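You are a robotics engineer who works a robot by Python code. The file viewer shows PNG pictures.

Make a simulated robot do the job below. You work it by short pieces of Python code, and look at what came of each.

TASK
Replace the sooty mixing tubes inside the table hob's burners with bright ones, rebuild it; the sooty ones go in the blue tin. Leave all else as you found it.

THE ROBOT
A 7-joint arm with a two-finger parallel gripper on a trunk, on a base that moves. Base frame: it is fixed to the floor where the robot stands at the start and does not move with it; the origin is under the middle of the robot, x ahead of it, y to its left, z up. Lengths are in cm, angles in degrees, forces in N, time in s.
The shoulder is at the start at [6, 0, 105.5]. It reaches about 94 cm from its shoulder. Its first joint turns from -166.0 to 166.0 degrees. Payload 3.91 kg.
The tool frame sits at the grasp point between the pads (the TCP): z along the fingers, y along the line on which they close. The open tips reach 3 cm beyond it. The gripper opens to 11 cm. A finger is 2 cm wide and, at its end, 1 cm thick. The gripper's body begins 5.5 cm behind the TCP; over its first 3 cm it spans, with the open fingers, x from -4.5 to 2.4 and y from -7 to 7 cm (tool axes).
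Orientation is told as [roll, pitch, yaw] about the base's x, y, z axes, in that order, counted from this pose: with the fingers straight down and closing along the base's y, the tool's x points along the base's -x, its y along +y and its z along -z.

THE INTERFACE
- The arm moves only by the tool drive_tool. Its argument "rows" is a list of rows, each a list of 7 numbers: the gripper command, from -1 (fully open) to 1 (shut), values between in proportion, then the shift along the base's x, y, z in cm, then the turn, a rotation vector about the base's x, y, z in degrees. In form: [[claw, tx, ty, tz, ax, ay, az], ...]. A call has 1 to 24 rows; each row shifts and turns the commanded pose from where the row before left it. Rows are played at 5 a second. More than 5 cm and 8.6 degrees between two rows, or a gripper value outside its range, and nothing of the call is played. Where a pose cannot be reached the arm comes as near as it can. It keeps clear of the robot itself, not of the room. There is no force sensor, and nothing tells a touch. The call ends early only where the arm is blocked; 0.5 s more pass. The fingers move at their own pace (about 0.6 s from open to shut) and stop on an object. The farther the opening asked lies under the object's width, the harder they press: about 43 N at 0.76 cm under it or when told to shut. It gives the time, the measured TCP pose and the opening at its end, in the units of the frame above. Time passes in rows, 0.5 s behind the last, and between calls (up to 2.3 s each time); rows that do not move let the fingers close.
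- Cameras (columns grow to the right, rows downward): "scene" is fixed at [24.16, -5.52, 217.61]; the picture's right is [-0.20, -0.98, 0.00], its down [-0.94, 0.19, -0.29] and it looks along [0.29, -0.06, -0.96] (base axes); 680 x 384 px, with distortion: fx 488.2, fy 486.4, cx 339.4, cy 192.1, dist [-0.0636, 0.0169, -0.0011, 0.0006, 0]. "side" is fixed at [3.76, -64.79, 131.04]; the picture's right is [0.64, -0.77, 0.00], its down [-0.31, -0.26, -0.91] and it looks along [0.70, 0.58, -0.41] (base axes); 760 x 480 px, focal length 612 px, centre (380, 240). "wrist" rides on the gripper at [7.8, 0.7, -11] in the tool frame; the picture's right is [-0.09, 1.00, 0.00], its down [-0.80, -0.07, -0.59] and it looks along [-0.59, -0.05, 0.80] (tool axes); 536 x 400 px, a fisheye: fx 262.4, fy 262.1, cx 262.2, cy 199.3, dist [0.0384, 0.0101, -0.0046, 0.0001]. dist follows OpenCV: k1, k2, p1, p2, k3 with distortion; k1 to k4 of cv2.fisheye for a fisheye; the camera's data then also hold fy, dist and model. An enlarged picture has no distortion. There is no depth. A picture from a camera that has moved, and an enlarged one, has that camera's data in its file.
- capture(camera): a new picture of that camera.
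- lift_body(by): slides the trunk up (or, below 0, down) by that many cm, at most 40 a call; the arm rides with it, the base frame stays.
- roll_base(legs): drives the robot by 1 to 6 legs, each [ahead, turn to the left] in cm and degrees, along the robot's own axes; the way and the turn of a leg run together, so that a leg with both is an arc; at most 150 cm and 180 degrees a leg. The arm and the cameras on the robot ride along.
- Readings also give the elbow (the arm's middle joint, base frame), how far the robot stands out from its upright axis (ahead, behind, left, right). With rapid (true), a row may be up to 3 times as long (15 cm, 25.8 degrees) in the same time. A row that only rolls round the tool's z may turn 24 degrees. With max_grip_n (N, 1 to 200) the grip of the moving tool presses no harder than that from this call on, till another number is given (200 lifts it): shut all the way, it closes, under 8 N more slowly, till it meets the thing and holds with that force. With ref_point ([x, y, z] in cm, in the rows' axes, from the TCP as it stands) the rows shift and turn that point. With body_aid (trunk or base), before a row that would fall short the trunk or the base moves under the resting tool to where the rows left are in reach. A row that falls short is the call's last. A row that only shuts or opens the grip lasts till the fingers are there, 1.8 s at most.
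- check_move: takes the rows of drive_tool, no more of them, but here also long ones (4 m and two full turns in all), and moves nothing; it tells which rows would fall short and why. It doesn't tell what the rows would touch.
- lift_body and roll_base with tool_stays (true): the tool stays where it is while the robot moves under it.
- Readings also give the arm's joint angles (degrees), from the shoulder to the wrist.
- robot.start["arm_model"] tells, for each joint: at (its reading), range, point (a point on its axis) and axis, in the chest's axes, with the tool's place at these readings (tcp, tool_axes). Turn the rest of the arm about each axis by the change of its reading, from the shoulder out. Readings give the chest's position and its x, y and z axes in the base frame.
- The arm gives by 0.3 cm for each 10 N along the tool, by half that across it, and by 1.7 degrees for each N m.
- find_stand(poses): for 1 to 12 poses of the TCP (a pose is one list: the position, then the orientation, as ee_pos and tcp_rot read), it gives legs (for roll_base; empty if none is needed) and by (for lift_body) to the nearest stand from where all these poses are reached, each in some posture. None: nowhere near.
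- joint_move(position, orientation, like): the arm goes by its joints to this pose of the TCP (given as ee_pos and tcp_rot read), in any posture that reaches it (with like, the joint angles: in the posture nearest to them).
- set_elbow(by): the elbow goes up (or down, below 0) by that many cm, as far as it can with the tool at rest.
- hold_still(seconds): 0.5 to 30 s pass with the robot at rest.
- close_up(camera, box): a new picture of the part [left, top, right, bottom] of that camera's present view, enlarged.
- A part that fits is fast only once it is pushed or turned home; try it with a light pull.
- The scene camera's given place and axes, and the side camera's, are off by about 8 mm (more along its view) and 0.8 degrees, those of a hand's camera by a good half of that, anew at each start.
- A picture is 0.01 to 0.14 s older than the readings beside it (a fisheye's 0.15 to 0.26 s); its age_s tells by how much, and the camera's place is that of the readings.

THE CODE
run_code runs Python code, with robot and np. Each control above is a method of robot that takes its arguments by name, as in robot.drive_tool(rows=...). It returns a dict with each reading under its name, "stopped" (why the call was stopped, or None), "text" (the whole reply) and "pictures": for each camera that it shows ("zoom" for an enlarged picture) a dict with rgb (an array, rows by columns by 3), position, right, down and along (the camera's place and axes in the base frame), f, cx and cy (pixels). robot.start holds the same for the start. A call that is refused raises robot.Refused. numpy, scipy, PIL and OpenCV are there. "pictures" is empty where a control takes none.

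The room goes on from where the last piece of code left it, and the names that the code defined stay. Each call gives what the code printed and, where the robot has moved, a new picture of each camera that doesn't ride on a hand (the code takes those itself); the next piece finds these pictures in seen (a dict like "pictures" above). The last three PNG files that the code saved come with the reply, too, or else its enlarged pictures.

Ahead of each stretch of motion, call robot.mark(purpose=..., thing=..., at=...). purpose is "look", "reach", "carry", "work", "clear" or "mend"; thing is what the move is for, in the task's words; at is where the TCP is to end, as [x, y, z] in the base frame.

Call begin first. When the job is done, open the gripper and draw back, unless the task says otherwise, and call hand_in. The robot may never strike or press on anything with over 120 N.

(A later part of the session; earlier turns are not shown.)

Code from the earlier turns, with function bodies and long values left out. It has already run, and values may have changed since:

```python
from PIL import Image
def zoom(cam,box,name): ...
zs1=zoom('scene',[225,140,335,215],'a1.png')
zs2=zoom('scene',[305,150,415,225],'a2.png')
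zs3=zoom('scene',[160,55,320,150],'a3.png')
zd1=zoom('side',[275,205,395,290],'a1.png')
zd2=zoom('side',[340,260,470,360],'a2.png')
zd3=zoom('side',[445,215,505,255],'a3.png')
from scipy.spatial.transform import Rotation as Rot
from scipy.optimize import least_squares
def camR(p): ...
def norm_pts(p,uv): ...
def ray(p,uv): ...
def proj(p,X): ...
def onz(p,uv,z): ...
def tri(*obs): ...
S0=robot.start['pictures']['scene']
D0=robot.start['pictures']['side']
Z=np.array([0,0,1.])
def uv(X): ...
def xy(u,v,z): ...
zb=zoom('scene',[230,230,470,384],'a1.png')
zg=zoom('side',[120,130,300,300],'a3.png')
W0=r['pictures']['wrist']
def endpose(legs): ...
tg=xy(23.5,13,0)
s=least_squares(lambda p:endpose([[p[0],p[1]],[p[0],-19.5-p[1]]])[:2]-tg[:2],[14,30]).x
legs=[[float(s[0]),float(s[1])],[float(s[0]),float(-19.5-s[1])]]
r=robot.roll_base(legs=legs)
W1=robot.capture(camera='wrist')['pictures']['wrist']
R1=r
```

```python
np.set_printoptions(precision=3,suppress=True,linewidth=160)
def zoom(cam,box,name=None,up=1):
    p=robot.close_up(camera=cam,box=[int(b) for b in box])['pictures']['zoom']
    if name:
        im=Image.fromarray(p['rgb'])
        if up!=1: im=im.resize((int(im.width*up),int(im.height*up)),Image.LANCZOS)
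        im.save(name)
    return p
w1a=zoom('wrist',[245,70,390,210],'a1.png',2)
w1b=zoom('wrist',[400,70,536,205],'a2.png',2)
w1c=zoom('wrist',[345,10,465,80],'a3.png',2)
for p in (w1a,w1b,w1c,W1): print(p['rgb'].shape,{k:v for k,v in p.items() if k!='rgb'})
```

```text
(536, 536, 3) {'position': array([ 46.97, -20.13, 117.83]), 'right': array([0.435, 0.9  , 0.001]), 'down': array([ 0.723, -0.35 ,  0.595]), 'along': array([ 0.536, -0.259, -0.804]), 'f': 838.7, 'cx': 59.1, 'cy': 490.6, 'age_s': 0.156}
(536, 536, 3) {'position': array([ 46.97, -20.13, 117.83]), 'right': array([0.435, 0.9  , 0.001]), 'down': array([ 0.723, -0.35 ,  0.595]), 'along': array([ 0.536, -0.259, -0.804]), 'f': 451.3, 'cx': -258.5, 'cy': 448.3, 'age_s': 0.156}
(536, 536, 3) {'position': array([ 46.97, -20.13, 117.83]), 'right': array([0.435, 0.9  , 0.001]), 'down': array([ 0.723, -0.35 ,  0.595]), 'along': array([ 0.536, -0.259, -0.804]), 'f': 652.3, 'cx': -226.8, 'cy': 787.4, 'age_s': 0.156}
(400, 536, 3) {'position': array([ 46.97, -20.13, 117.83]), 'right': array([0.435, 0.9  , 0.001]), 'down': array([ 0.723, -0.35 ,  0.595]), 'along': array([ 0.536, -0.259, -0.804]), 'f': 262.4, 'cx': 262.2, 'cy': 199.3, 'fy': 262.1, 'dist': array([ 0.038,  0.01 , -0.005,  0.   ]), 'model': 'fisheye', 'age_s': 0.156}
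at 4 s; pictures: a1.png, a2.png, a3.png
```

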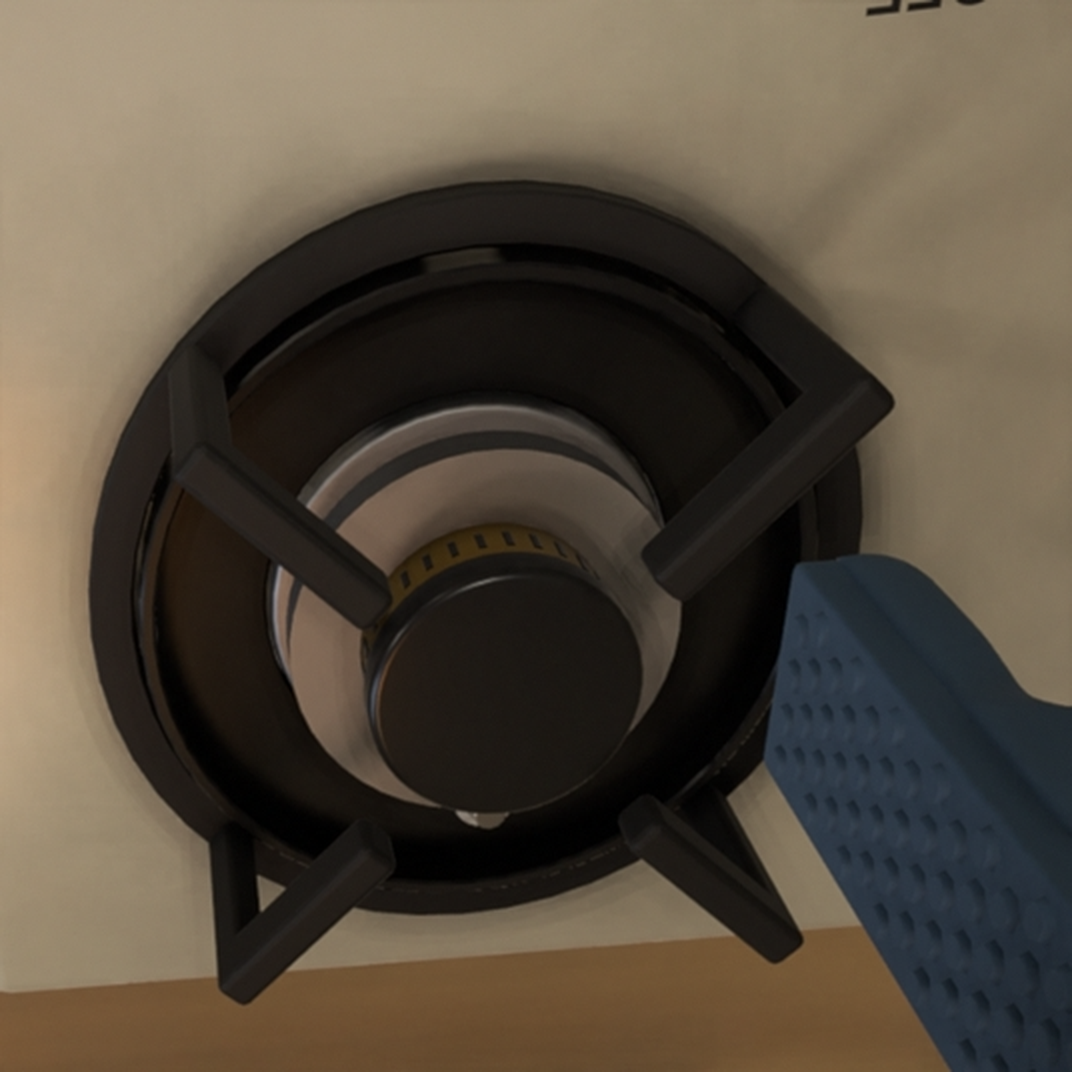

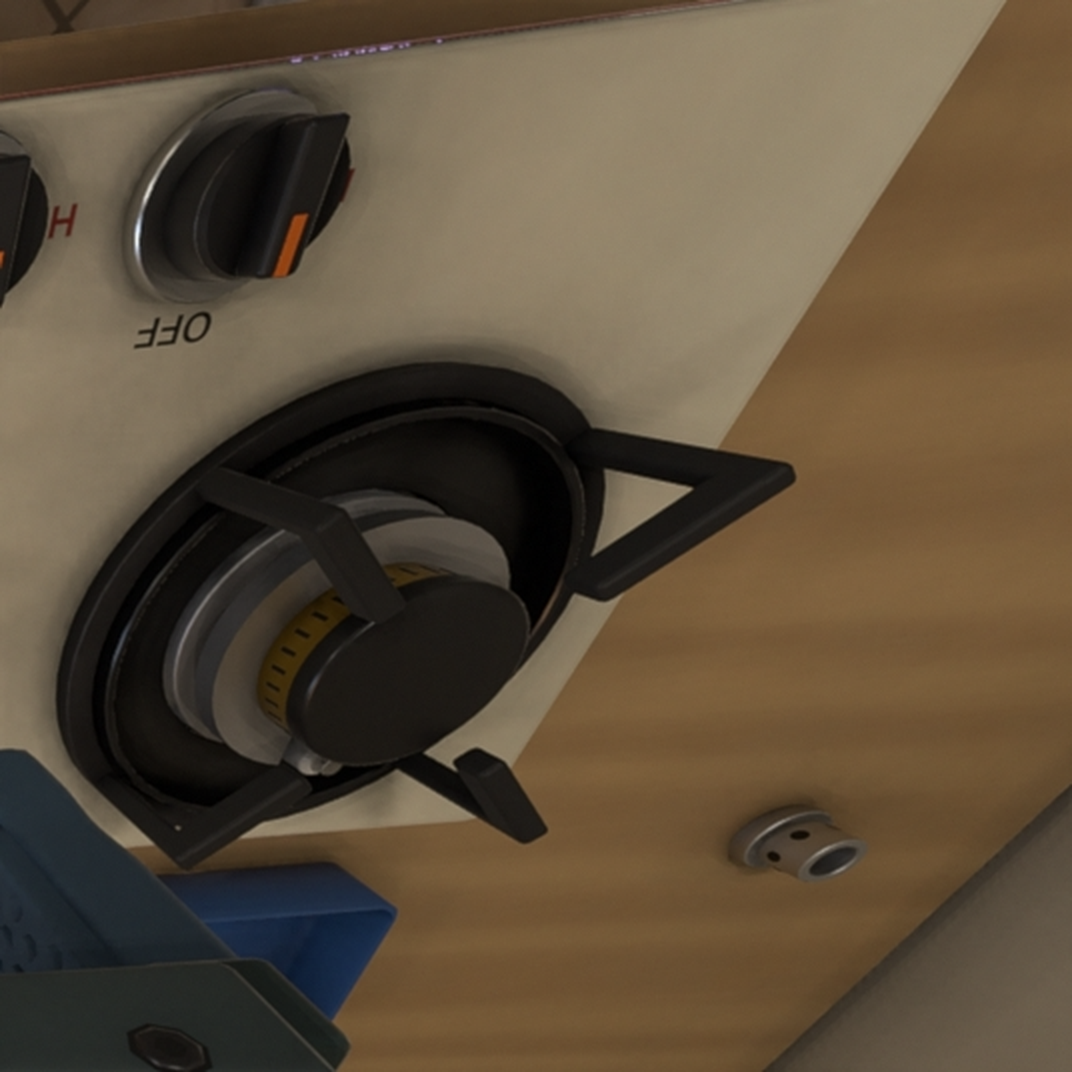

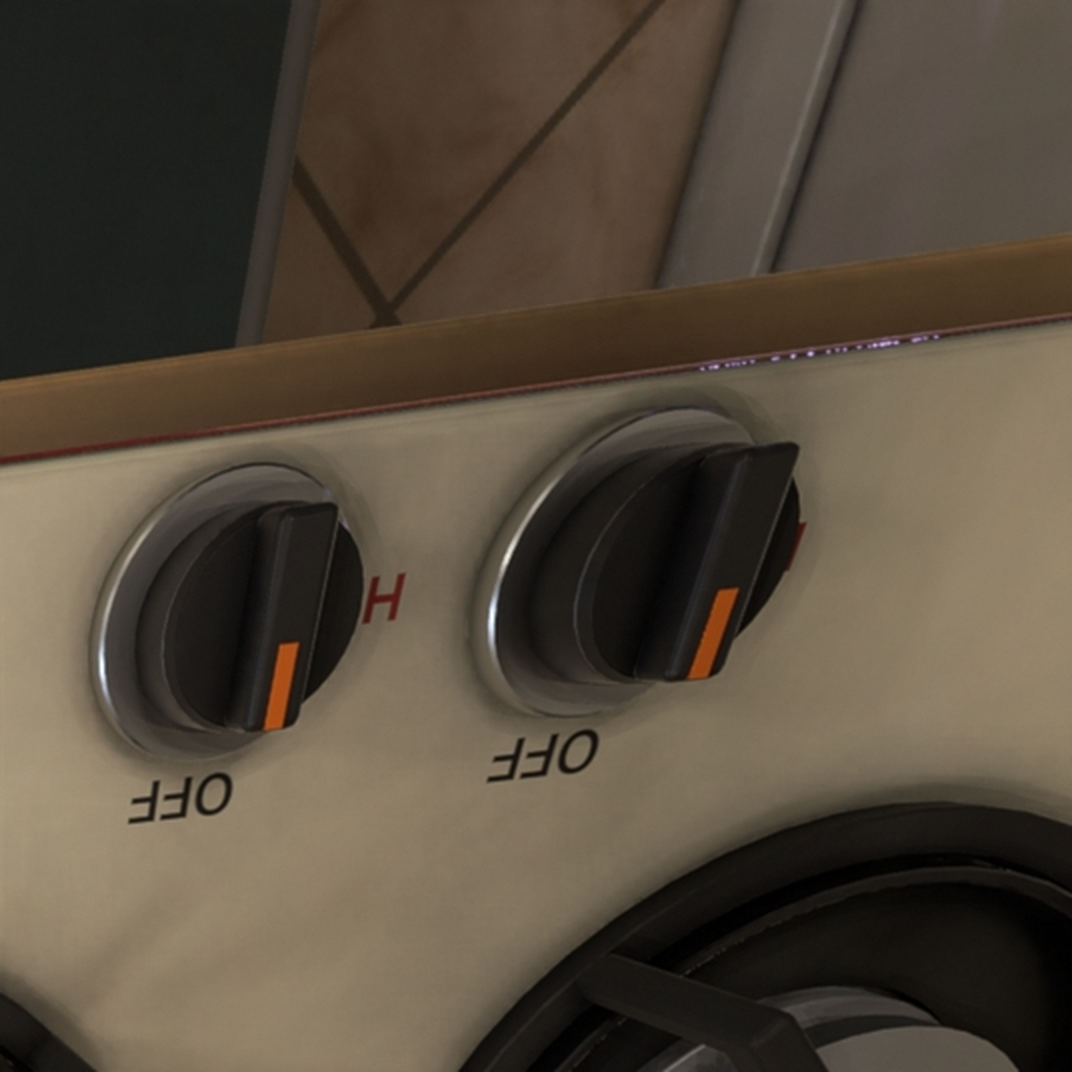

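```python
d1g=zoom('side',[325,125,445,260],'a1.png',2)
d1k=zoom('side',[250,270,340,340],'a2.png',1.5)
w1f=zoom('wrist',[70,130,210,280],'a3.png',2)
```

```text
at 4 s; pictures: a1.png, a2.png, a3.png
```

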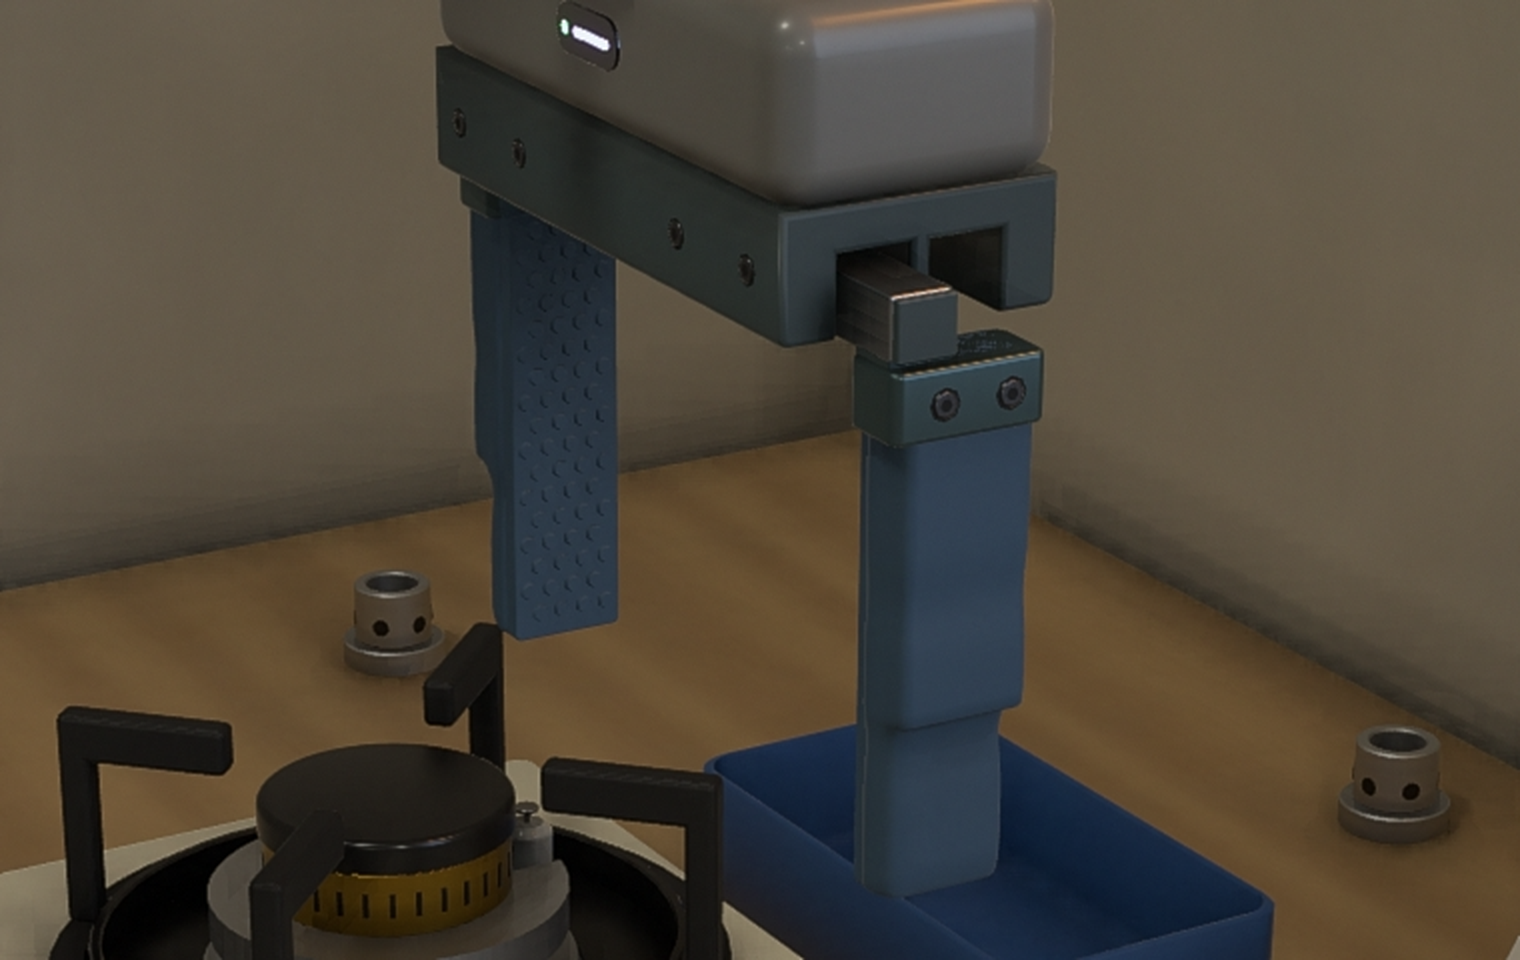

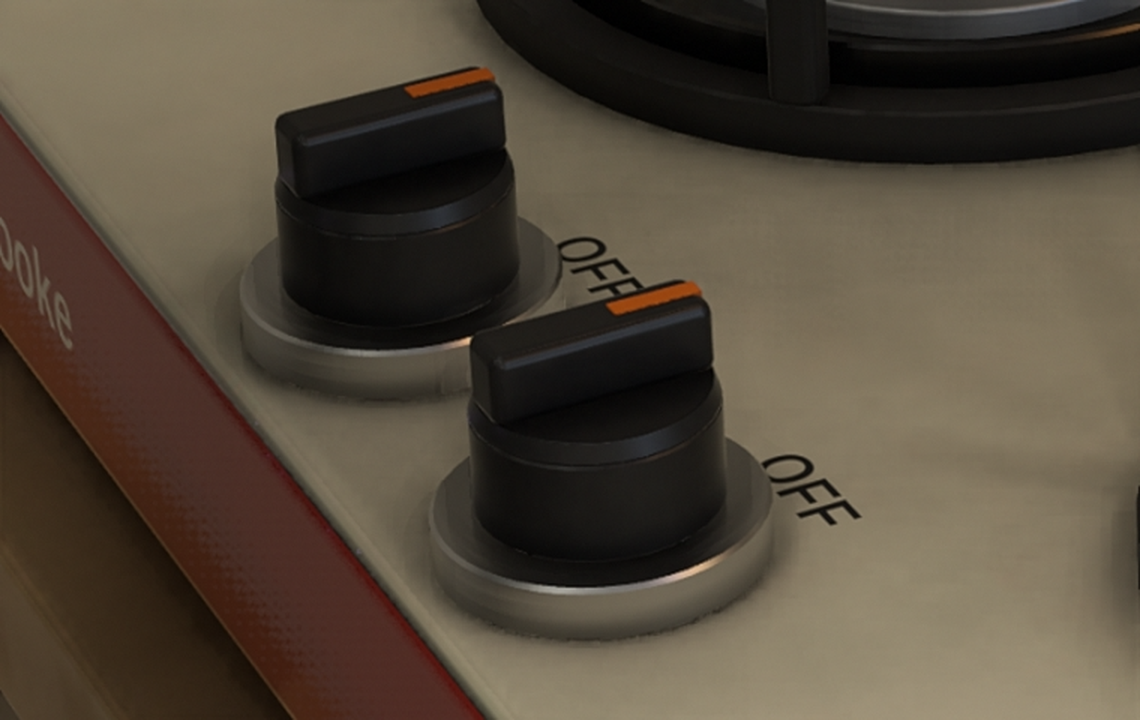

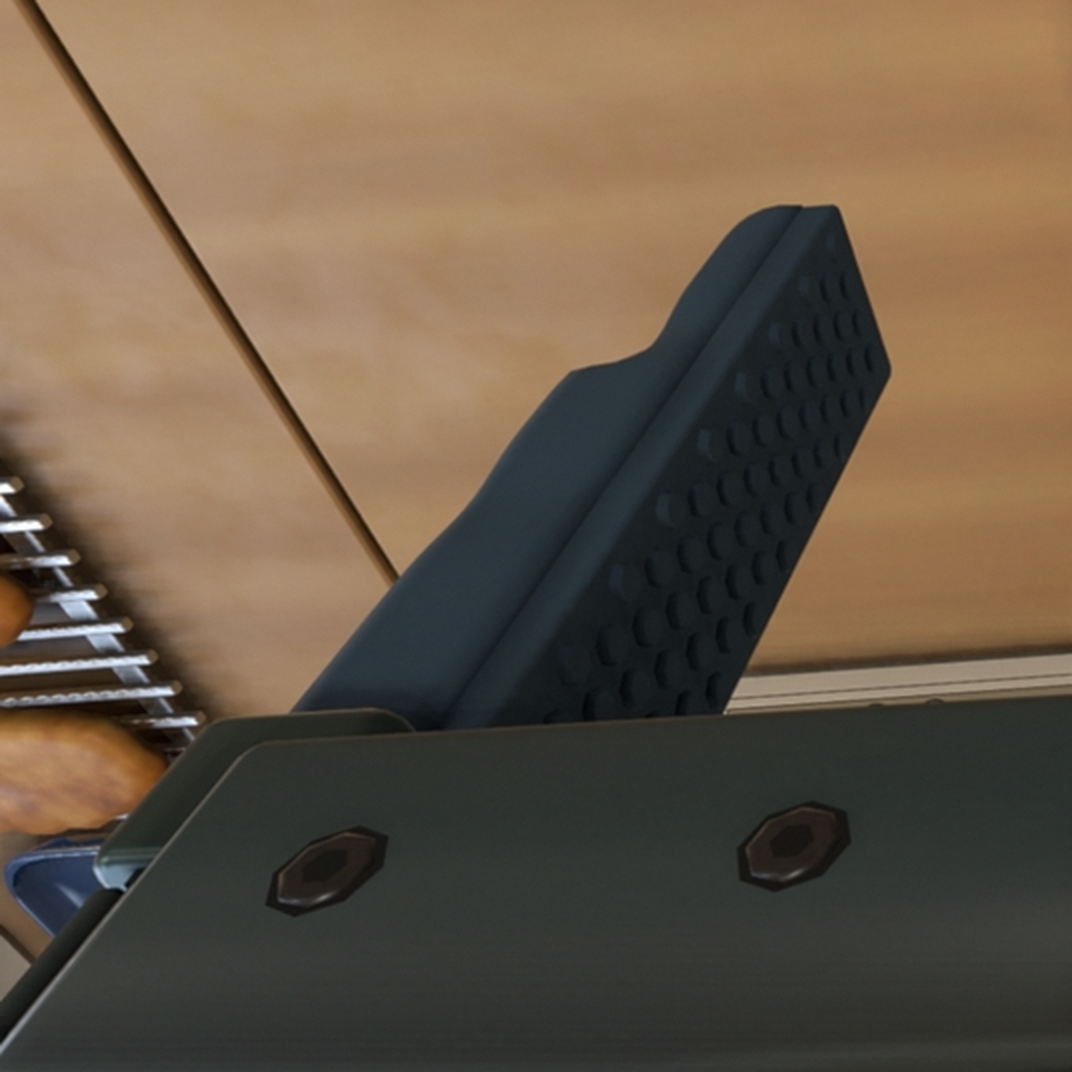

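```python
w1g=zoom('wrist',[335,120,475,270],'a1.png',2)
w1h=zoom('wrist',[190,10,290,210],'a2.png',2)
Image.fromarray(zg['rgb']).resize((1520,960),Image.LANCZOS).save('a3.png')
```

```text
at 4 s; pictures: a1.png, a2.png, a3.png
```

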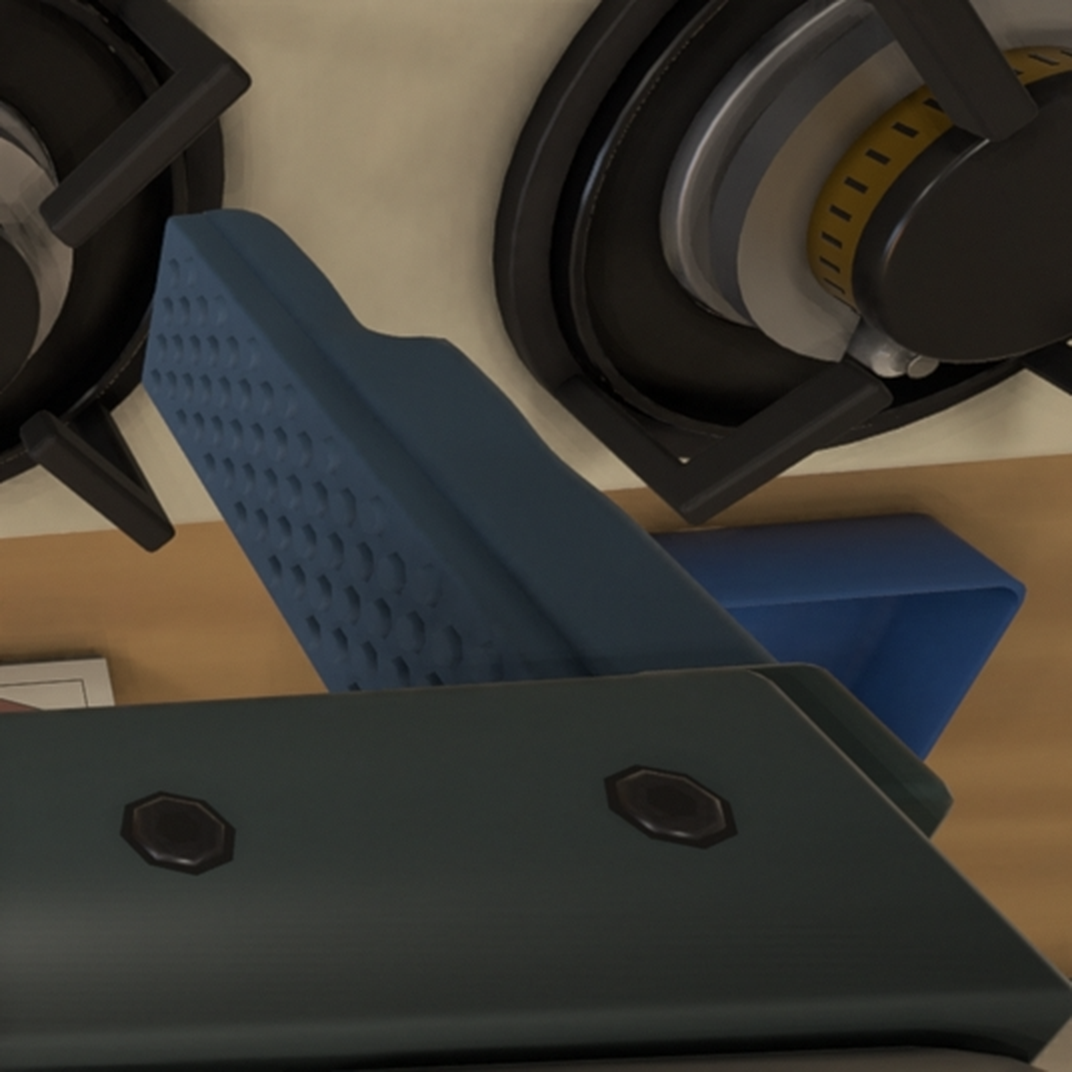

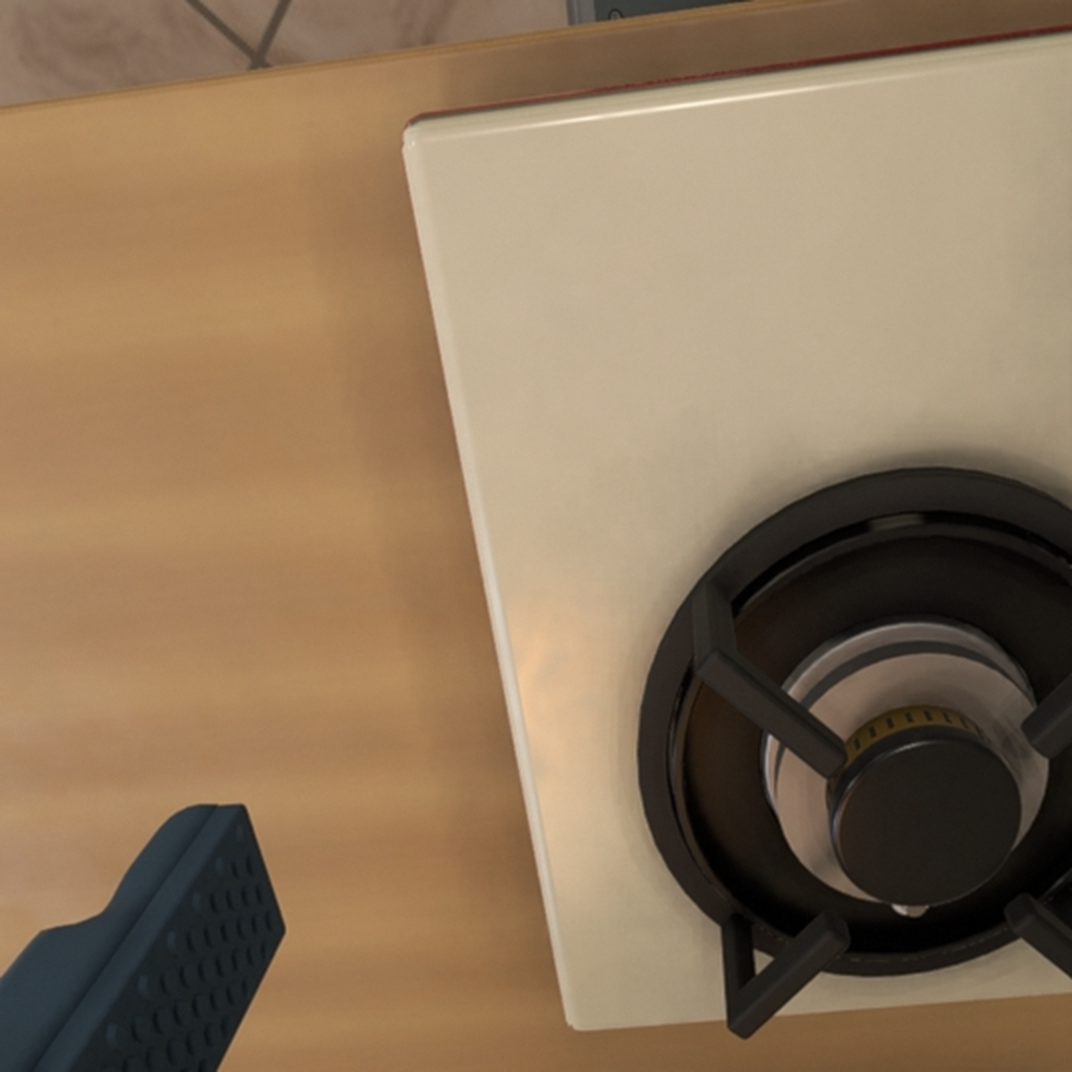

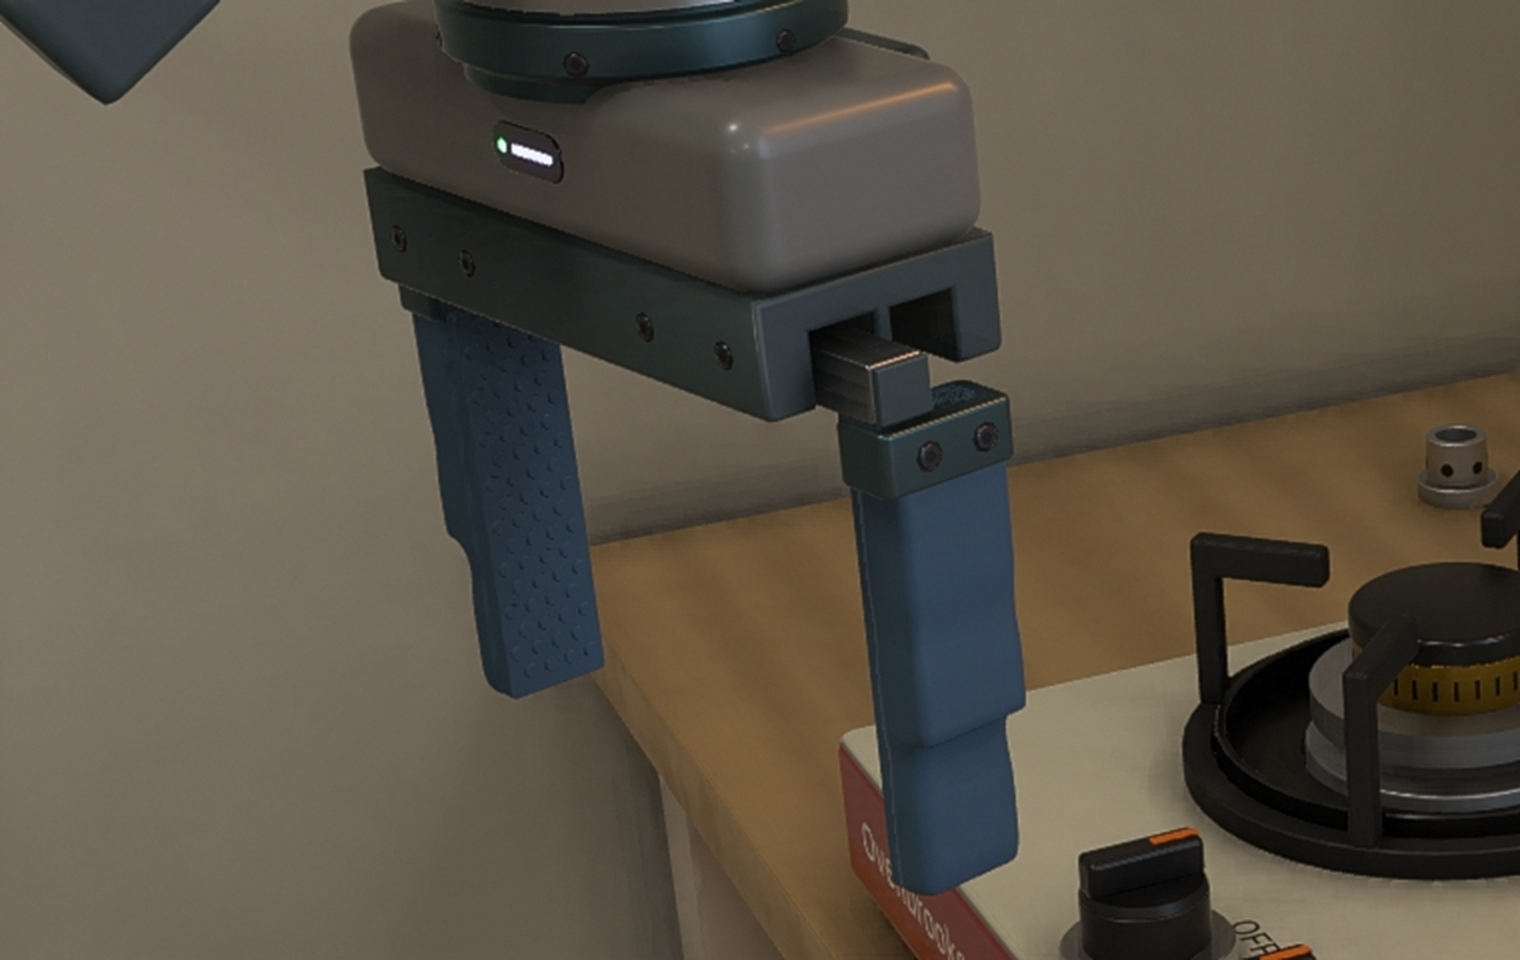

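```python
R0m=np.diag([-1.,1,-1])
def Rtool(rpy): return Rot.from_euler('xyz',rpy,degrees=True).as_matrix()@R0m
# nominal mount
ms=[];Rs=[]
for W,rd in ((W0,robot.start),(W1,R1)):
    Rt=Rtool(rd['tcp_rot']);ms.append(Rt.T@(W['position']-np.array(rd['ee_pos'])));Rs.append(Rt.T@camR(W))
print(ms,Rs)
Mp=np.mean(ms,0);MR=Rot.from_matrix(Rs).mean().as_matrix()
def kind(p):
    if np.linalg.norm(p['position']-S0['position'])<.1: return 'scene'
    if np.linalg.norm(p['position']-D0['position'])<.1: return 'side'
    return 'wrist'
def toolpose(W):
    Rt=camR(W)@MR.T; return W['position']-Rt@Mp,Rt
CAL={'scene':np.zeros(6),'side':np.zeros(6),'wrist':np.zeros(6)}
def C(p,cal=None):
    cal=cal or CAL;k=kind(p);d=cal[k];R=camR(p)
    R2=R@Rot.from_rotvec(np.radians(d[3:])).as_matrix()
    q=dict(p);q['position']=p['position']+R@d[:3];q['right'],q['down'],q['along']=R2.T;return q
T0=toolpose(W0);T1=toolpose(W1)
# observations: name, picture, pixel, sigma(cm at the point)
OBS=[]
def ob(n,p,px,up=1,s=0.04): OBS.append((n,p,np.array(px,float)/up,s))
ob('Or',w1c,(213,794),2,.02);ob('Or',d1k,(787,470),1.5,.02);ob('Or',zs2,(154,354),1,.05)
ob('Ol',w1c,(578,751),2,.02);ob('Ol',d1k,(582,252),1.5,.02);ob('Ol',zs2,(23,337),1,.05);ob('Ol',w1b,(197,327),2,.03)
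ob('mr',w1c,(289,643),2,.02);ob('mr',d1k,(613,308),1.5,.03)
ob('ml',w1c,(729,589),2,.02);ob('ml',d1k,(410,92),1.5,.03);ob('ml',zs2,(25,370),1,.08)
ob('tubeA',w1b,(833,861),2,.05);ob('tubeA',d1g,(392,582),2,.04);ob('tubeA',zs3,(128,269),1,.07)
ob('tubeB',d1g,(1398,741),2,.04);ob('tubeB',zd3,(376,170),1,.04);ob('tubeB',zs3,(505,88),1,.07)
ob('ignL',w1g,(922,366),2,.04);ob('ignL',d1g,(527,807),2,.04);ob('ignL',zs1,(346,122),1,.07)
ob('ignR',zs2,(332,132),1,.07);ob('ignR',zd2,(466,166),1,.04)
ob('capR',w1a,(510,693),2,.08);ob('capR',zs2,(326,179),1,.08);ob('capR',zd2,(375,157),1,.08)
ob('capL',w1b,(420,672),2,.15);ob('capL',zs1,(331,177),1,.08);ob('capL',zd1,(365,178),1,.08)
for n,a,b,c in [('RFRo',(187,462),(411,279),(315,250)),('RFLo',(883,392),(217,252),(127,89)),('RBRo',(234,995),(433,94),(636,149)),('RBLo',(789,951),(244,69),(429,11))]:
    ob(n,w1a,a,2,.08);ob(n,zs2,b,1,.1);ob(n,zd2,c,1,.1)
for n,a,b,c in [('LFRo',(328,523),(415,288),(273,250)),('LFLo',(790,471),(208,252),(109,113)),('LBRo',(186,865),(449,87),(629,166)),('LBLo',(536,836),(247,61),(446,45))]:
    ob(n,w1b,a,2,.12);ob(n,zs1,b,1,.1);ob(n,zd1,c,1,.1)
ob('hobBR',w1h,(568,1028),2,.12);ob('hobBR',zs2,(532,77),1,.12);ob('hobBR',D0,(505.5,345),1,.25)
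ob('tFR',W1,(101,130),2,.3);ob('tFR',W0,(111,211),2,.3);ob('tFR',S0,(488,270),1,.4)
ob('tFL',W0,(1026,440),2,.6);ob('tFL',S0,(126,221),1,.5)
TOB=[]
def tob(n,p,T,px,up=2,s=.03): TOB.append((n,p,T,np.array(px,float)/up,s))
tob('f++',w1g,T1,(168,217));tob('f-+',w1g,T1,(143,381));tob('f+-',w1f,T1,(836,206));tob('f--',w1f,T1,(891,373))
tob('f++',d1g,T1,(518,640));tob('f-+',d1g,T1,(618,621));tob('f++',zg,T0,(515,698));tob('f-+',zg,T0,(604,665))
for n,px in (('s-2',(327,871)),('s-1',(794,846))): tob(n,w1f,T1,px,s=.01)
for n,px in (('s+1',(178,833)),('s+2',(670,806))): tob(n,w1g,T1,px,s=.01)
for n,a,b in (('s+2',(460,122),(400,238)),('s+1',(520,153),(468,263)),('s-1',(677,233),(646,327)),('s-2',(747,270),(725,355))):
    tob(n,d1g,T1,a);tob(n,zg,T0,b)
def tpt(n,g):
    if n[0]=='f': return np.array([g[0]*(1 if n[1]=='+' else -1),g[1]*(1 if n[2]=='+' else -1),g[2]])
    return np.array([g[3],(1 if n[1]=='+' else -1)*(g[4] if n[2]=='1' else g[5]),g[6]])
def angres(q,px,X,s):
    n=norm_pts(q,px)[0];d=np.array([n[0],n[1],1]);d/=np.linalg.norm(d)
    c=(X-q['position'])@camR(q);e=c-d*(c@d);return e/s
def bundle(verbose=True):
    global CAL,PTS,G
    names=sorted({o[0] for o in OBS})
    X0=[tri(*[(C(o[1]),o[2]) for o in OBS if o[0]==n])[0] for n in names]
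    x0=np.r_[CAL['scene'],CAL['side'],CAL['wrist'],[1,5.49,3,2.3,3,5,-6.5],np.ravel(X0)]
    def f(x):
        cal={'scene':x[:6],'side':x[6:12],'wrist':x[12:18]};g=x[18:25];P=dict(zip(names,x[25:].reshape(-1,3)))
        cc={}
        def Q(p):
            if id(p) not in cc: cc[id(p)]=C(p,cal)
            return cc[id(p)]
        r=[angres(Q(p),px,P[n],s) for n,p,px,s in OBS]+[angres(Q(p),px,T[0]+T[1]@tpt(n,g),s) for n,p,T,px,s in TOB]
        r+=[x[:3]/.8,x[3:6]/.6,x[6:9]/.8,x[9:12]/.6,x[12:15]/.35,x[15:18]/.35,(g[:3]-[1,5.49,3])/[.1,.04,.06]]
        return np.concatenate(r)
    s=least_squares(f,x0,loss='soft_l1',f_scale=2);x=s.x
    CAL={'scene':x[:6],'side':x[6:12],'wrist':x[12:18]};G=x[18:25];PTS=dict(zip(names,x[25:].reshape(-1,3)))
    sd=np.sqrt(np.diag(np.linalg.inv(s.jac.T@s.jac)))
    if verbose:
        print(CAL,G,s.cost);print('sd',sd[:25])
        for i,n in enumerate(names): print(n,PTS[n],uv(PTS[n]),sd[25+3*i:28+3*i])
        rr=np.linalg.norm(s.fun[:3*(len(OBS)+len(TOB))].reshape(-1,3),axis=1)
        print([(o[0],kind(o[1]),round(e,1)) for o,e in zip(OBS+TOB,rr) if e>2])
bundle()
```

```text
[array([  7.76,   0.65, -11.29]), array([  7.883,   0.7  , -11.181])] [array([[-0.089, -0.801, -0.592],
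       [ 0.996, -0.071, -0.053],
       [ 0.001, -0.595,  0.804]]), array([[-0.089, -0.8  , -0.593],
       [ 0.996, -0.073, -0.051],
       [-0.003, -0.595,  0.804]])]
{'scene': array([ 0.414, -0.276, -0.241, -0.108,  0.728,  0.319]), 'side': array([ 0.38 ,  0.039,  0.487,  0.194, -0.143, -0.202]), 'wrist': array([-0.165,  0.219,  0.903, -0.2  , -0.485, -0.25 ])} [ 0.957  5.557  2.991  2.308  2.512  4.581 -6.372] 20.532922480280135
sd [0.664 0.536 0.345 0.231 0.284 0.123 0.159 0.12  0.067 0.083 0.124 0.065 0.015 0.045 0.066 0.097 0.09  0.07  0.012 0.024 0.06  0.031 0.017 0.029 0.066]
LBLo [77.147  3.324 91.921] [71.612 28.886 91.921] [0.149 0.129 0.155]
LBRo [73.412 -7.106 91.986] [71.574 17.807 91.986] [0.134 0.106 0.151]
LFLo [66.77   7.163 91.894] [60.549 29.04  91.894] [0.131 0.131 0.153]
LFRo [62.892 -3.346 91.903] [60.401 17.839 91.903] [0.131 0.112 0.155]
Ol [58.786 -3.017 85.758] [56.421 16.779 85.758] [0.057 0.06  0.091]
Or [56.321 -9.8   85.789] [56.362  9.562 85.789] [0.046 0.047 0.083]
RBLo [ 69.259 -17.508  91.814] [71.131  6.615 91.814] [0.119 0.077 0.147]
RBRo [ 65.74  -27.184  91.898] [71.044 -3.68  91.898] [0.105 0.069 0.143]
RFLo [ 59.546 -13.968  91.836] [60.793  6.71  91.836] [0.094 0.078 0.151]
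RFRo [ 56.014 -23.713  91.808] [60.717 -3.655 91.808] [0.083 0.067 0.146]
capL [70.089  0.094 90.694] [66.038 23.485 90.694] [0.116 0.106 0.139]
capR [ 62.632 -20.565  90.643] [65.904  1.522 90.643] [0.088 0.065 0.129]
hobBR [ 67.652 -33.965  85.48 ] [75.109 -9.435 85.48 ] [0.176 0.121 0.287]
ignL [73.511 -1.23  89.577] [69.705 23.379 89.577] [0.105 0.094 0.114]
ignR [ 65.563 -21.649  89.505] [69.029  1.478 89.505] [0.087 0.071 0.101]
ml [56.001 -2.765 89.444] [53.712 16.087 89.444] [0.054 0.062 0.094]
mr [53.555 -9.516 89.439] [53.659  8.907 89.439] [0.044 0.046 0.086]
tFL [69.074 47.076 79.325] [49.397 67.433 79.325] [0.632 0.796 1.002]
tFR [ 33.152 -52.723  79.435] [ 48.85  -38.633  79.435] [0.211 0.509 0.646]
tubeA [95.798 24.842 82.382] [82.011 55.395 82.382] [0.258 0.232 0.199]
tubeB [105.305  -5.968  82.294] [101.257  29.525  82.294] [0.245 0.162 0.165]
[('LFRo', 'scene', np.float64(2.4))]
at 4 s; pictures: none, as the robot has not moved
```

```python
from PIL import ImageDraw
def radius(p,px,c):
    o,d=ray(C(p),px);n=np.cross(d,Z);n/=np.linalg.norm(n);return abs((np.array([c[0],c[1],0])-o*[1,1,0])@n)
def zcyl(p,px,c,r,far=False):
    o,d=ray(C(p),px);oo=o[:2]-np.array(c[:2]);a=d[:2]@d[:2];b=oo@d[:2];cc=oo@oo-r*r
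    t=(-b+(1 if far else -1)*np.sqrt(max(b*b-a*cc,0)))/a;return (o+t*d)[2]
cR=np.mean([PTS[n] for n in ('RBLo','RBRo','RFLo','RFRo')],0);cL=np.mean([PTS[n] for n in ('LBLo','LBRo','LFLo','LFRo')],0)
print(cR,cL,uv(cR),uv(cL))
for nm,p,c,items in (('R',zd2,cR,[('cap',(290,165),(460,165),[(378,196),(378,221)]),('crown',(293,215),(457,215),[(378,222),(378,268)]),('flange',(247,240),(501,240),[(378,293),(378,326)]),('seat',(241,300),(504,300),[(378,353),(378,369)]),('tray',(150,280),(598,280),[(378,385),(378,407)]),('ring',(117,300),(631,300),[(378,425),(378,451)])]),
   ('L',zd1,cL,[('cap',(262,190),(468,190),[(368,221),(368,244)]),('crown',(266,235),(466,235),[(368,245),(368,291)]),('flange',(223,262),(511,262),[(368,311),(368,345)]),('seat',(219,320),(518,320),[(368,374),(368,389)]),('tray',(130,305),(605,305),[(368,394),(368,414)]),('ring',(97,330),(640,330),[(368,430),(368,456)])])):
    for n,a,b,zs in items:
        ra,rb=radius(p,a,c),radius(p,b,c);r_=(ra+rb)/2
        print(nm,n,round(ra,2),round(rb,2),[round(zcyl(p,q,c,r_),2) for q in zs])
c=PTS['tubeB']
for n,a,b,zs in [('top',(305,178),(448,178),[(376,198),(374,292)]),('foot',(276,285),(465,285),[(372,303),(372,343)]),('bore',(327,170),(426,170),[])]:
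    ra,rb=radius(zd3,a,c),radius(zd3,b,c);r_=(ra+rb)/2;print(n,ra,rb,[round(zcyl(zd3,q,c,r_),2) for q in zs])
for n,px in (('FR',(377,612)),('FL',(656,572)),('BR',(378,845)),('BL',(646,834))):
    X=onz(C(w1a),np.array(px)/2,91.85);print(n,X,np.linalg.norm((X-cR)[:2]),np.degrees(np.arctan2(*(PTS['R'+n+'o']-cR)[[1,0]])),np.linalg.norm((PTS['R'+n+'o']-cR)[:2]))
for n in ('FR','FL','BR','BL'): print(np.degrees(np.arctan2(*(PTS['L'+n+'o']-cL)[[1,0]])),np.linalg.norm((PTS['L'+n+'o']-cL)[:2]))
```

```text
[ 62.64  -20.593  91.839] [70.055  0.009 91.926] [65.921  1.498 91.839] [66.034 23.393 91.926]
R cap 2.43 2.38 [np.float64(90.76), np.float64(89.97)]
R crown 2.33 2.34 [np.float64(89.9), np.float64(88.43)]
R flange 3.64 3.62 [np.float64(88.41), np.float64(87.35)]
R seat 3.82 3.77 [np.float64(86.58), np.float64(86.06)]
R tray 6.44 6.42 [np.float64(87.25), np.float64(86.56)]
R ring 7.39 7.38 [np.float64(86.63), np.float64(85.81)]
L cap 3.0 2.97 [np.float64(90.69), np.float64(89.98)]
L crown 2.94 2.89 [np.float64(89.92), np.float64(88.47)]
L flange 4.22 4.19 [np.float64(88.46), np.float64(87.4)]
L seat 4.42 4.37 [np.float64(86.58), np.float64(86.1)]
L tray 6.97 6.95 [np.float64(87.25), np.float64(86.63)]
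L ring 7.97 7.98 [np.float64(86.66), np.float64(85.86)]
top 1.1921640196899546 1.2087065682137679 [np.float64(82.28), np.float64(80.55)]
foot 1.5642077403917511 1.6290365722503586 [np.float64(80.52), np.float64(79.78)]
bore 0.8308010466122379 0.8306340763514594 []
FR [ 59.578 -22.015  91.85 ] 3.376140304009873 -154.78954151027887 7.32331001500331
FL [ 60.859 -17.774  91.85 ] 3.3348682875444458 115.03391391715756 7.312509515505299
BR [ 63.756 -23.569  91.85 ] 3.177839242430041 -64.80640149849293 7.283991903313599
BL [ 65.582 -19.224  91.85 ] 3.2450395970511905 24.98699180398991 7.302977081421892
-154.90356395431405 7.9100826843518055
114.66696917872203 7.872383035078827
-64.7391385260101 7.867098650214138
25.059141791626267 7.828499881411919
at 4 s; pictures: none, as the robot has not moved
```

```python
from scipy.spatial.transform import Slerp
th=np.radians(-19.85);YAW=-19.85
U=np.array([np.cos(th),np.sin(th),0]);V=np.array([-np.sin(th),np.cos(th),0])
def RW(yaw,tilt=0): return Rot.from_euler('xyz',[0,-tilt,yaw],degrees=True)   # tilt>0: fingers point ahead
cmd={'p':(np.array(R1['ee_pos'])+T1[0])/2,'R':Rot.from_euler('xyz',R1['tcp_rot'],degrees=True),'w':11.0}
LOG=[]
def claw(w): return float(np.clip(1-2*w/11,-1,1))
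def plan(wps,start=None,blend=2.5):
    # wps: (pos, Rot or None, width or None, cm per row); corners are rounded, speed eased
    st=start or cmd
    P=[np.array(st['p'],float)];Rr=[st['R']];Wd=[st['w']];Sp=[]
    for p,R,w,s in wps:
        P.append(np.array(p,float));Rr.append(Rr[-1] if R is None else R);Wd.append(Wd[-1] if w is None else w);Sp.append(s)
    n=len(Sp);L=[np.linalg.norm(P[i+1]-P[i]) for i in range(n)]
    S=np.r_[0,np.cumsum([max(l,1e-3) for l in L])]
    ss=np.linspace(0,S[-1],1500);seg=np.clip(np.searchsorted(S,ss,side='right')-1,0,n-1)
    X=np.array([np.interp(ss,S,np.array(P)[:,k]) for k in range(3)]).T
    for i in range(1,n):
        b=min(blend,L[i-1]*.5,L[i]*.5)
        if b<.05: continue
        m=np.abs(ss-S[i])<b;t=((ss[m]-S[i]+b)/(2*b))[:,None]
        A=P[i]+(P[i-1]-P[i])/L[i-1]*b;B=P[i]+(P[i+1]-P[i])/L[i]*b
        X[m]=(1-t)**2*A+2*t*(1-t)*P[i]+t*t*B
    v=np.array([min(Sp[i],max(L[i],1e-3)/max(np.degrees((Rr[i+1]*Rr[i].inv()).magnitude())/7.5,1e-9)) for i in range(n)])[seg]
    ds=ss[1];acc=1.3;v[0]=min(v[0],.5);v[-1]=min(v[-1],.3)
    for i in range(1,len(v)): v[i]=min(v[i],np.sqrt(v[i-1]**2+2*acc*ds))
    for i in range(len(v)-2,-1,-1): v[i]=min(v[i],np.sqrt(v[i+1]**2+2*acc*ds))
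    T=np.r_[0,np.cumsum(ds/((v[1:]+v[:-1])/2))];N=int(np.ceil(T[-1]))
    sk=np.interp(np.linspace(0,T[-1],N+1),T,ss);sk[-1]=S[-1]
    Xk=np.array([np.interp(sk,ss,X[:,k]) for k in range(3)]).T
    Rk=Slerp(S,Rot.concatenate(Rr))(np.clip(sk,0,S[-1]));Wk=np.interp(sk,S,Wd)
    rows=[[claw(Wk[i+1])]+[float(a) for a in Xk[i+1]-Xk[i]]+[float(a) for a in (Rk[i+1]*Rk[i].inv()).as_rotvec(degrees=True)] for i in range(N)]
    return rows,{'p':P[-1],'R':Rr[-1],'w':Wd[-1]}
def report(r):
    e=np.array(r['ee_pos'])-cmd['p'];er=(Rot.from_euler('xyz',r['tcp_rot'],degrees=True)*cmd['R'].inv()).as_rotvec(degrees=True)
    LOG.append((cmd['p'].copy(),cmd['R'],r['ee_pos'],r['tcp_rot'],r['grip_width']))
    print('t',r['t'],'pos',r['ee_pos'],'rot',r['tcp_rot'],'w',r['grip_width'],'err',e.round(2),er.round(2),'q',r['joint angles'],'chest z',r['chest position'][2],'STOP '+str(r['stopped']) if r['stopped'] else '')
def play(rows,end,**kw):
    for i in range(0,len(rows),24):
        r=robot.drive_tool(rows=rows[i:i+24],**kw)
        if r['stopped']:
            print(r['text']);raise RuntimeError('stopped')
    cmd.update(end);report(r);return r
def go(wps,blend=2.5,pre=[],post=[],**kw):
    rows,end=plan(wps,blend=blend)
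    if len(rows)>24: print('rows',len(rows))
    return play(pre+rows+post,end,**kw)
def grip(w,n=1,**kw):
    return play([[claw(w),0,0,0,0,0,0]]*n,{'w':w},**kw)
def mark(purpose,thing,at): robot.mark(purpose=purpose,thing=thing,at=[float(a) for a in at])
def wrist(name=None):
    W=robot.capture(camera='wrist')['pictures']['wrist']
    if name: Image.fromarray(W['rgb']).resize((1072,800),Image.LANCZOS).save(name)
    return W
def pol(c,r,a,z): return np.array([c[0]+r*np.cos(np.radians(a)),c[1]+r*np.sin(np.radians(a)),z])
cR=np.array([62.64,-20.58,0]);cL=np.array([70.07,0.04,0])
gS=pol(cR,6.4,YAW-135,91.3)
mark('reach','right pan support',gS)
r=go([(gS+[0,0,6.2],RW(YAW+45),3.6,4)])
W2=wrist('a1.png');print(toolpose(W2)[0])
```

```text
t 5.9 pos [56.72, -23.23, 97.53] rot [0.1, -0.1, 25.1] w 3.58 err [-0.13  0.07  0.03] [ 0.13 -0.05 -0.05] q [20.8, 9.3, -4.8, 130.5, 1.4, 40.3, -72.5] chest z 105.52 
[ 56.881 -23.243  97.566]
at 6 s; pictures: scene, side, a1.png
```

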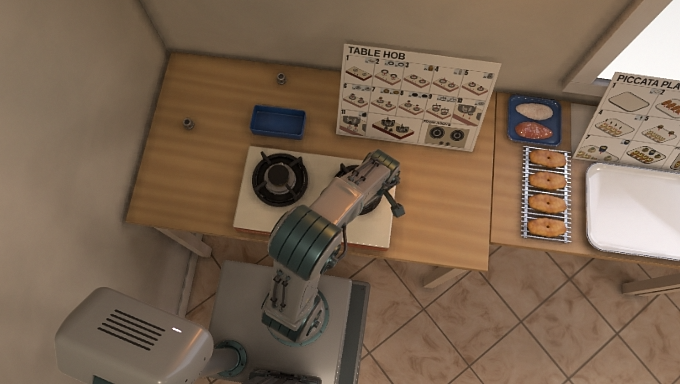

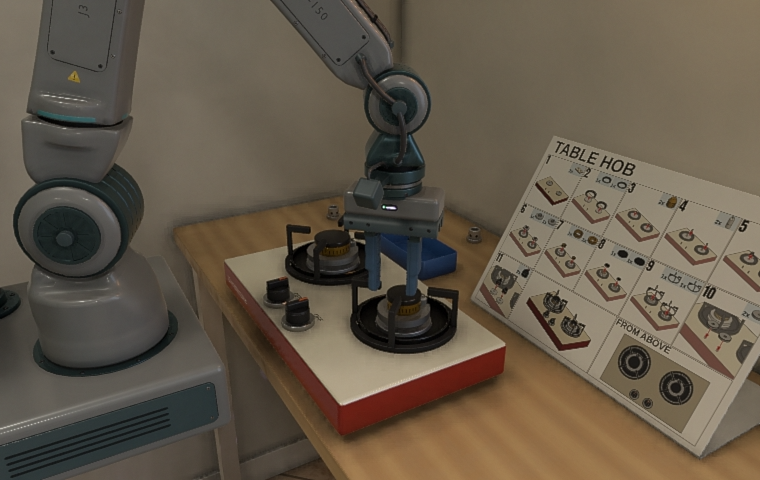

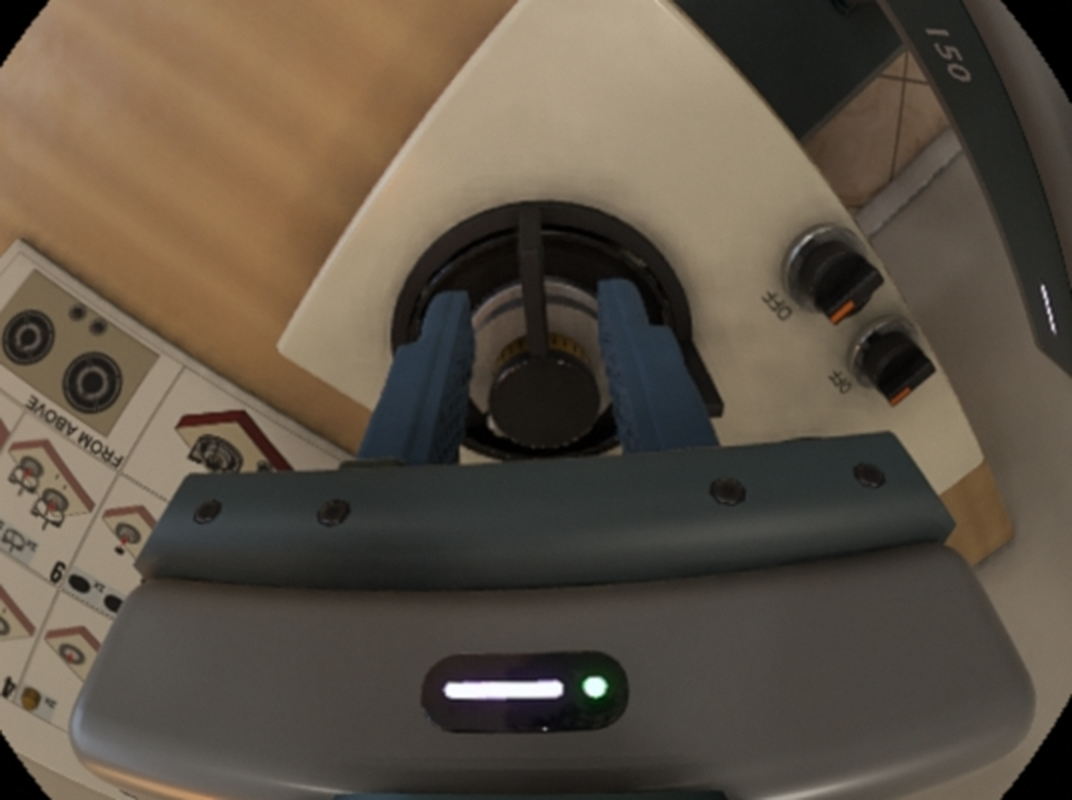

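```python
def circ(c,r,z,n=90): 
    a=np.linspace(0,2*np.pi,n);return np.c_[c[0]+r*np.cos(a),c[1]+r*np.sin(a),np.full(n,z)]
def overlay(p,curves,name,up=2,gain=1.5,pts=[],dots=True):
    q=C(p);im=Image.fromarray(np.clip(255*(p['rgb']/255.)**(1/gain),0,255).astype('uint8'));im=im.resize((int(im.width*up),int(im.height*up)),Image.LANCZOS);d=ImageDraw.Draw(im)
    cols=[(255,60,60),(0,255,0),(0,255,255),(255,255,0),(255,0,255),(255,255,255),(255,160,0)]
    for i,cv in enumerate(curves):
        xy_=proj(q,cv)*up
        for x,y in xy_: d.ellipse([x-1.2,y-1.2,x+.8,y+.8],fill=cols[i%7])
    for X in pts:
        x,y=proj(q,X)[0]*up;d.line([x-6,y,x+6,y],fill=(255,0,0));d.line([x,y-6,x,y+6],fill=(255,0,0))
    im.save(name)
def seg(a,b,n=15): return np.linspace(a,b,n)
def burnerR(c=None):
    c=cR if c is None else c
    return [circ(c,2.41,90.65),circ(c,2.33,88.45),circ(c,3.63,88.42),circ(c,3.8,86.55),circ(c,7.39,86.6),circ(c,7.39,85.8)]
w2a=zoom('wrist',[190,90,370,235]);w2k=zoom('wrist',[370,105,475,210]);d2=zoom('side',[340,240,470,360])
arms=[seg(pol(cR,3.3,YAW+a,91.87),pol(cR,7.3,YAW+a,91.87)) for a in (45,135,-45,-135)]
overlay(w2a,burnerR()+arms,'a1.png')
overlay(w2k,[],'a2.png',pts=[PTS[n] for n in ('Or','Ol','mr','ml')])
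T2=toolpose(W2)
overlay(d2,burnerR()+arms,'a3.png',pts=[T2[0]+T2[1]@np.array([a*G[0],b*(1.79+.06),G[2]]) for a in (1,-1) for b in (1,-1)])
```

```text
at 6 s; pictures: a1.png, a2.png, a3.png
```

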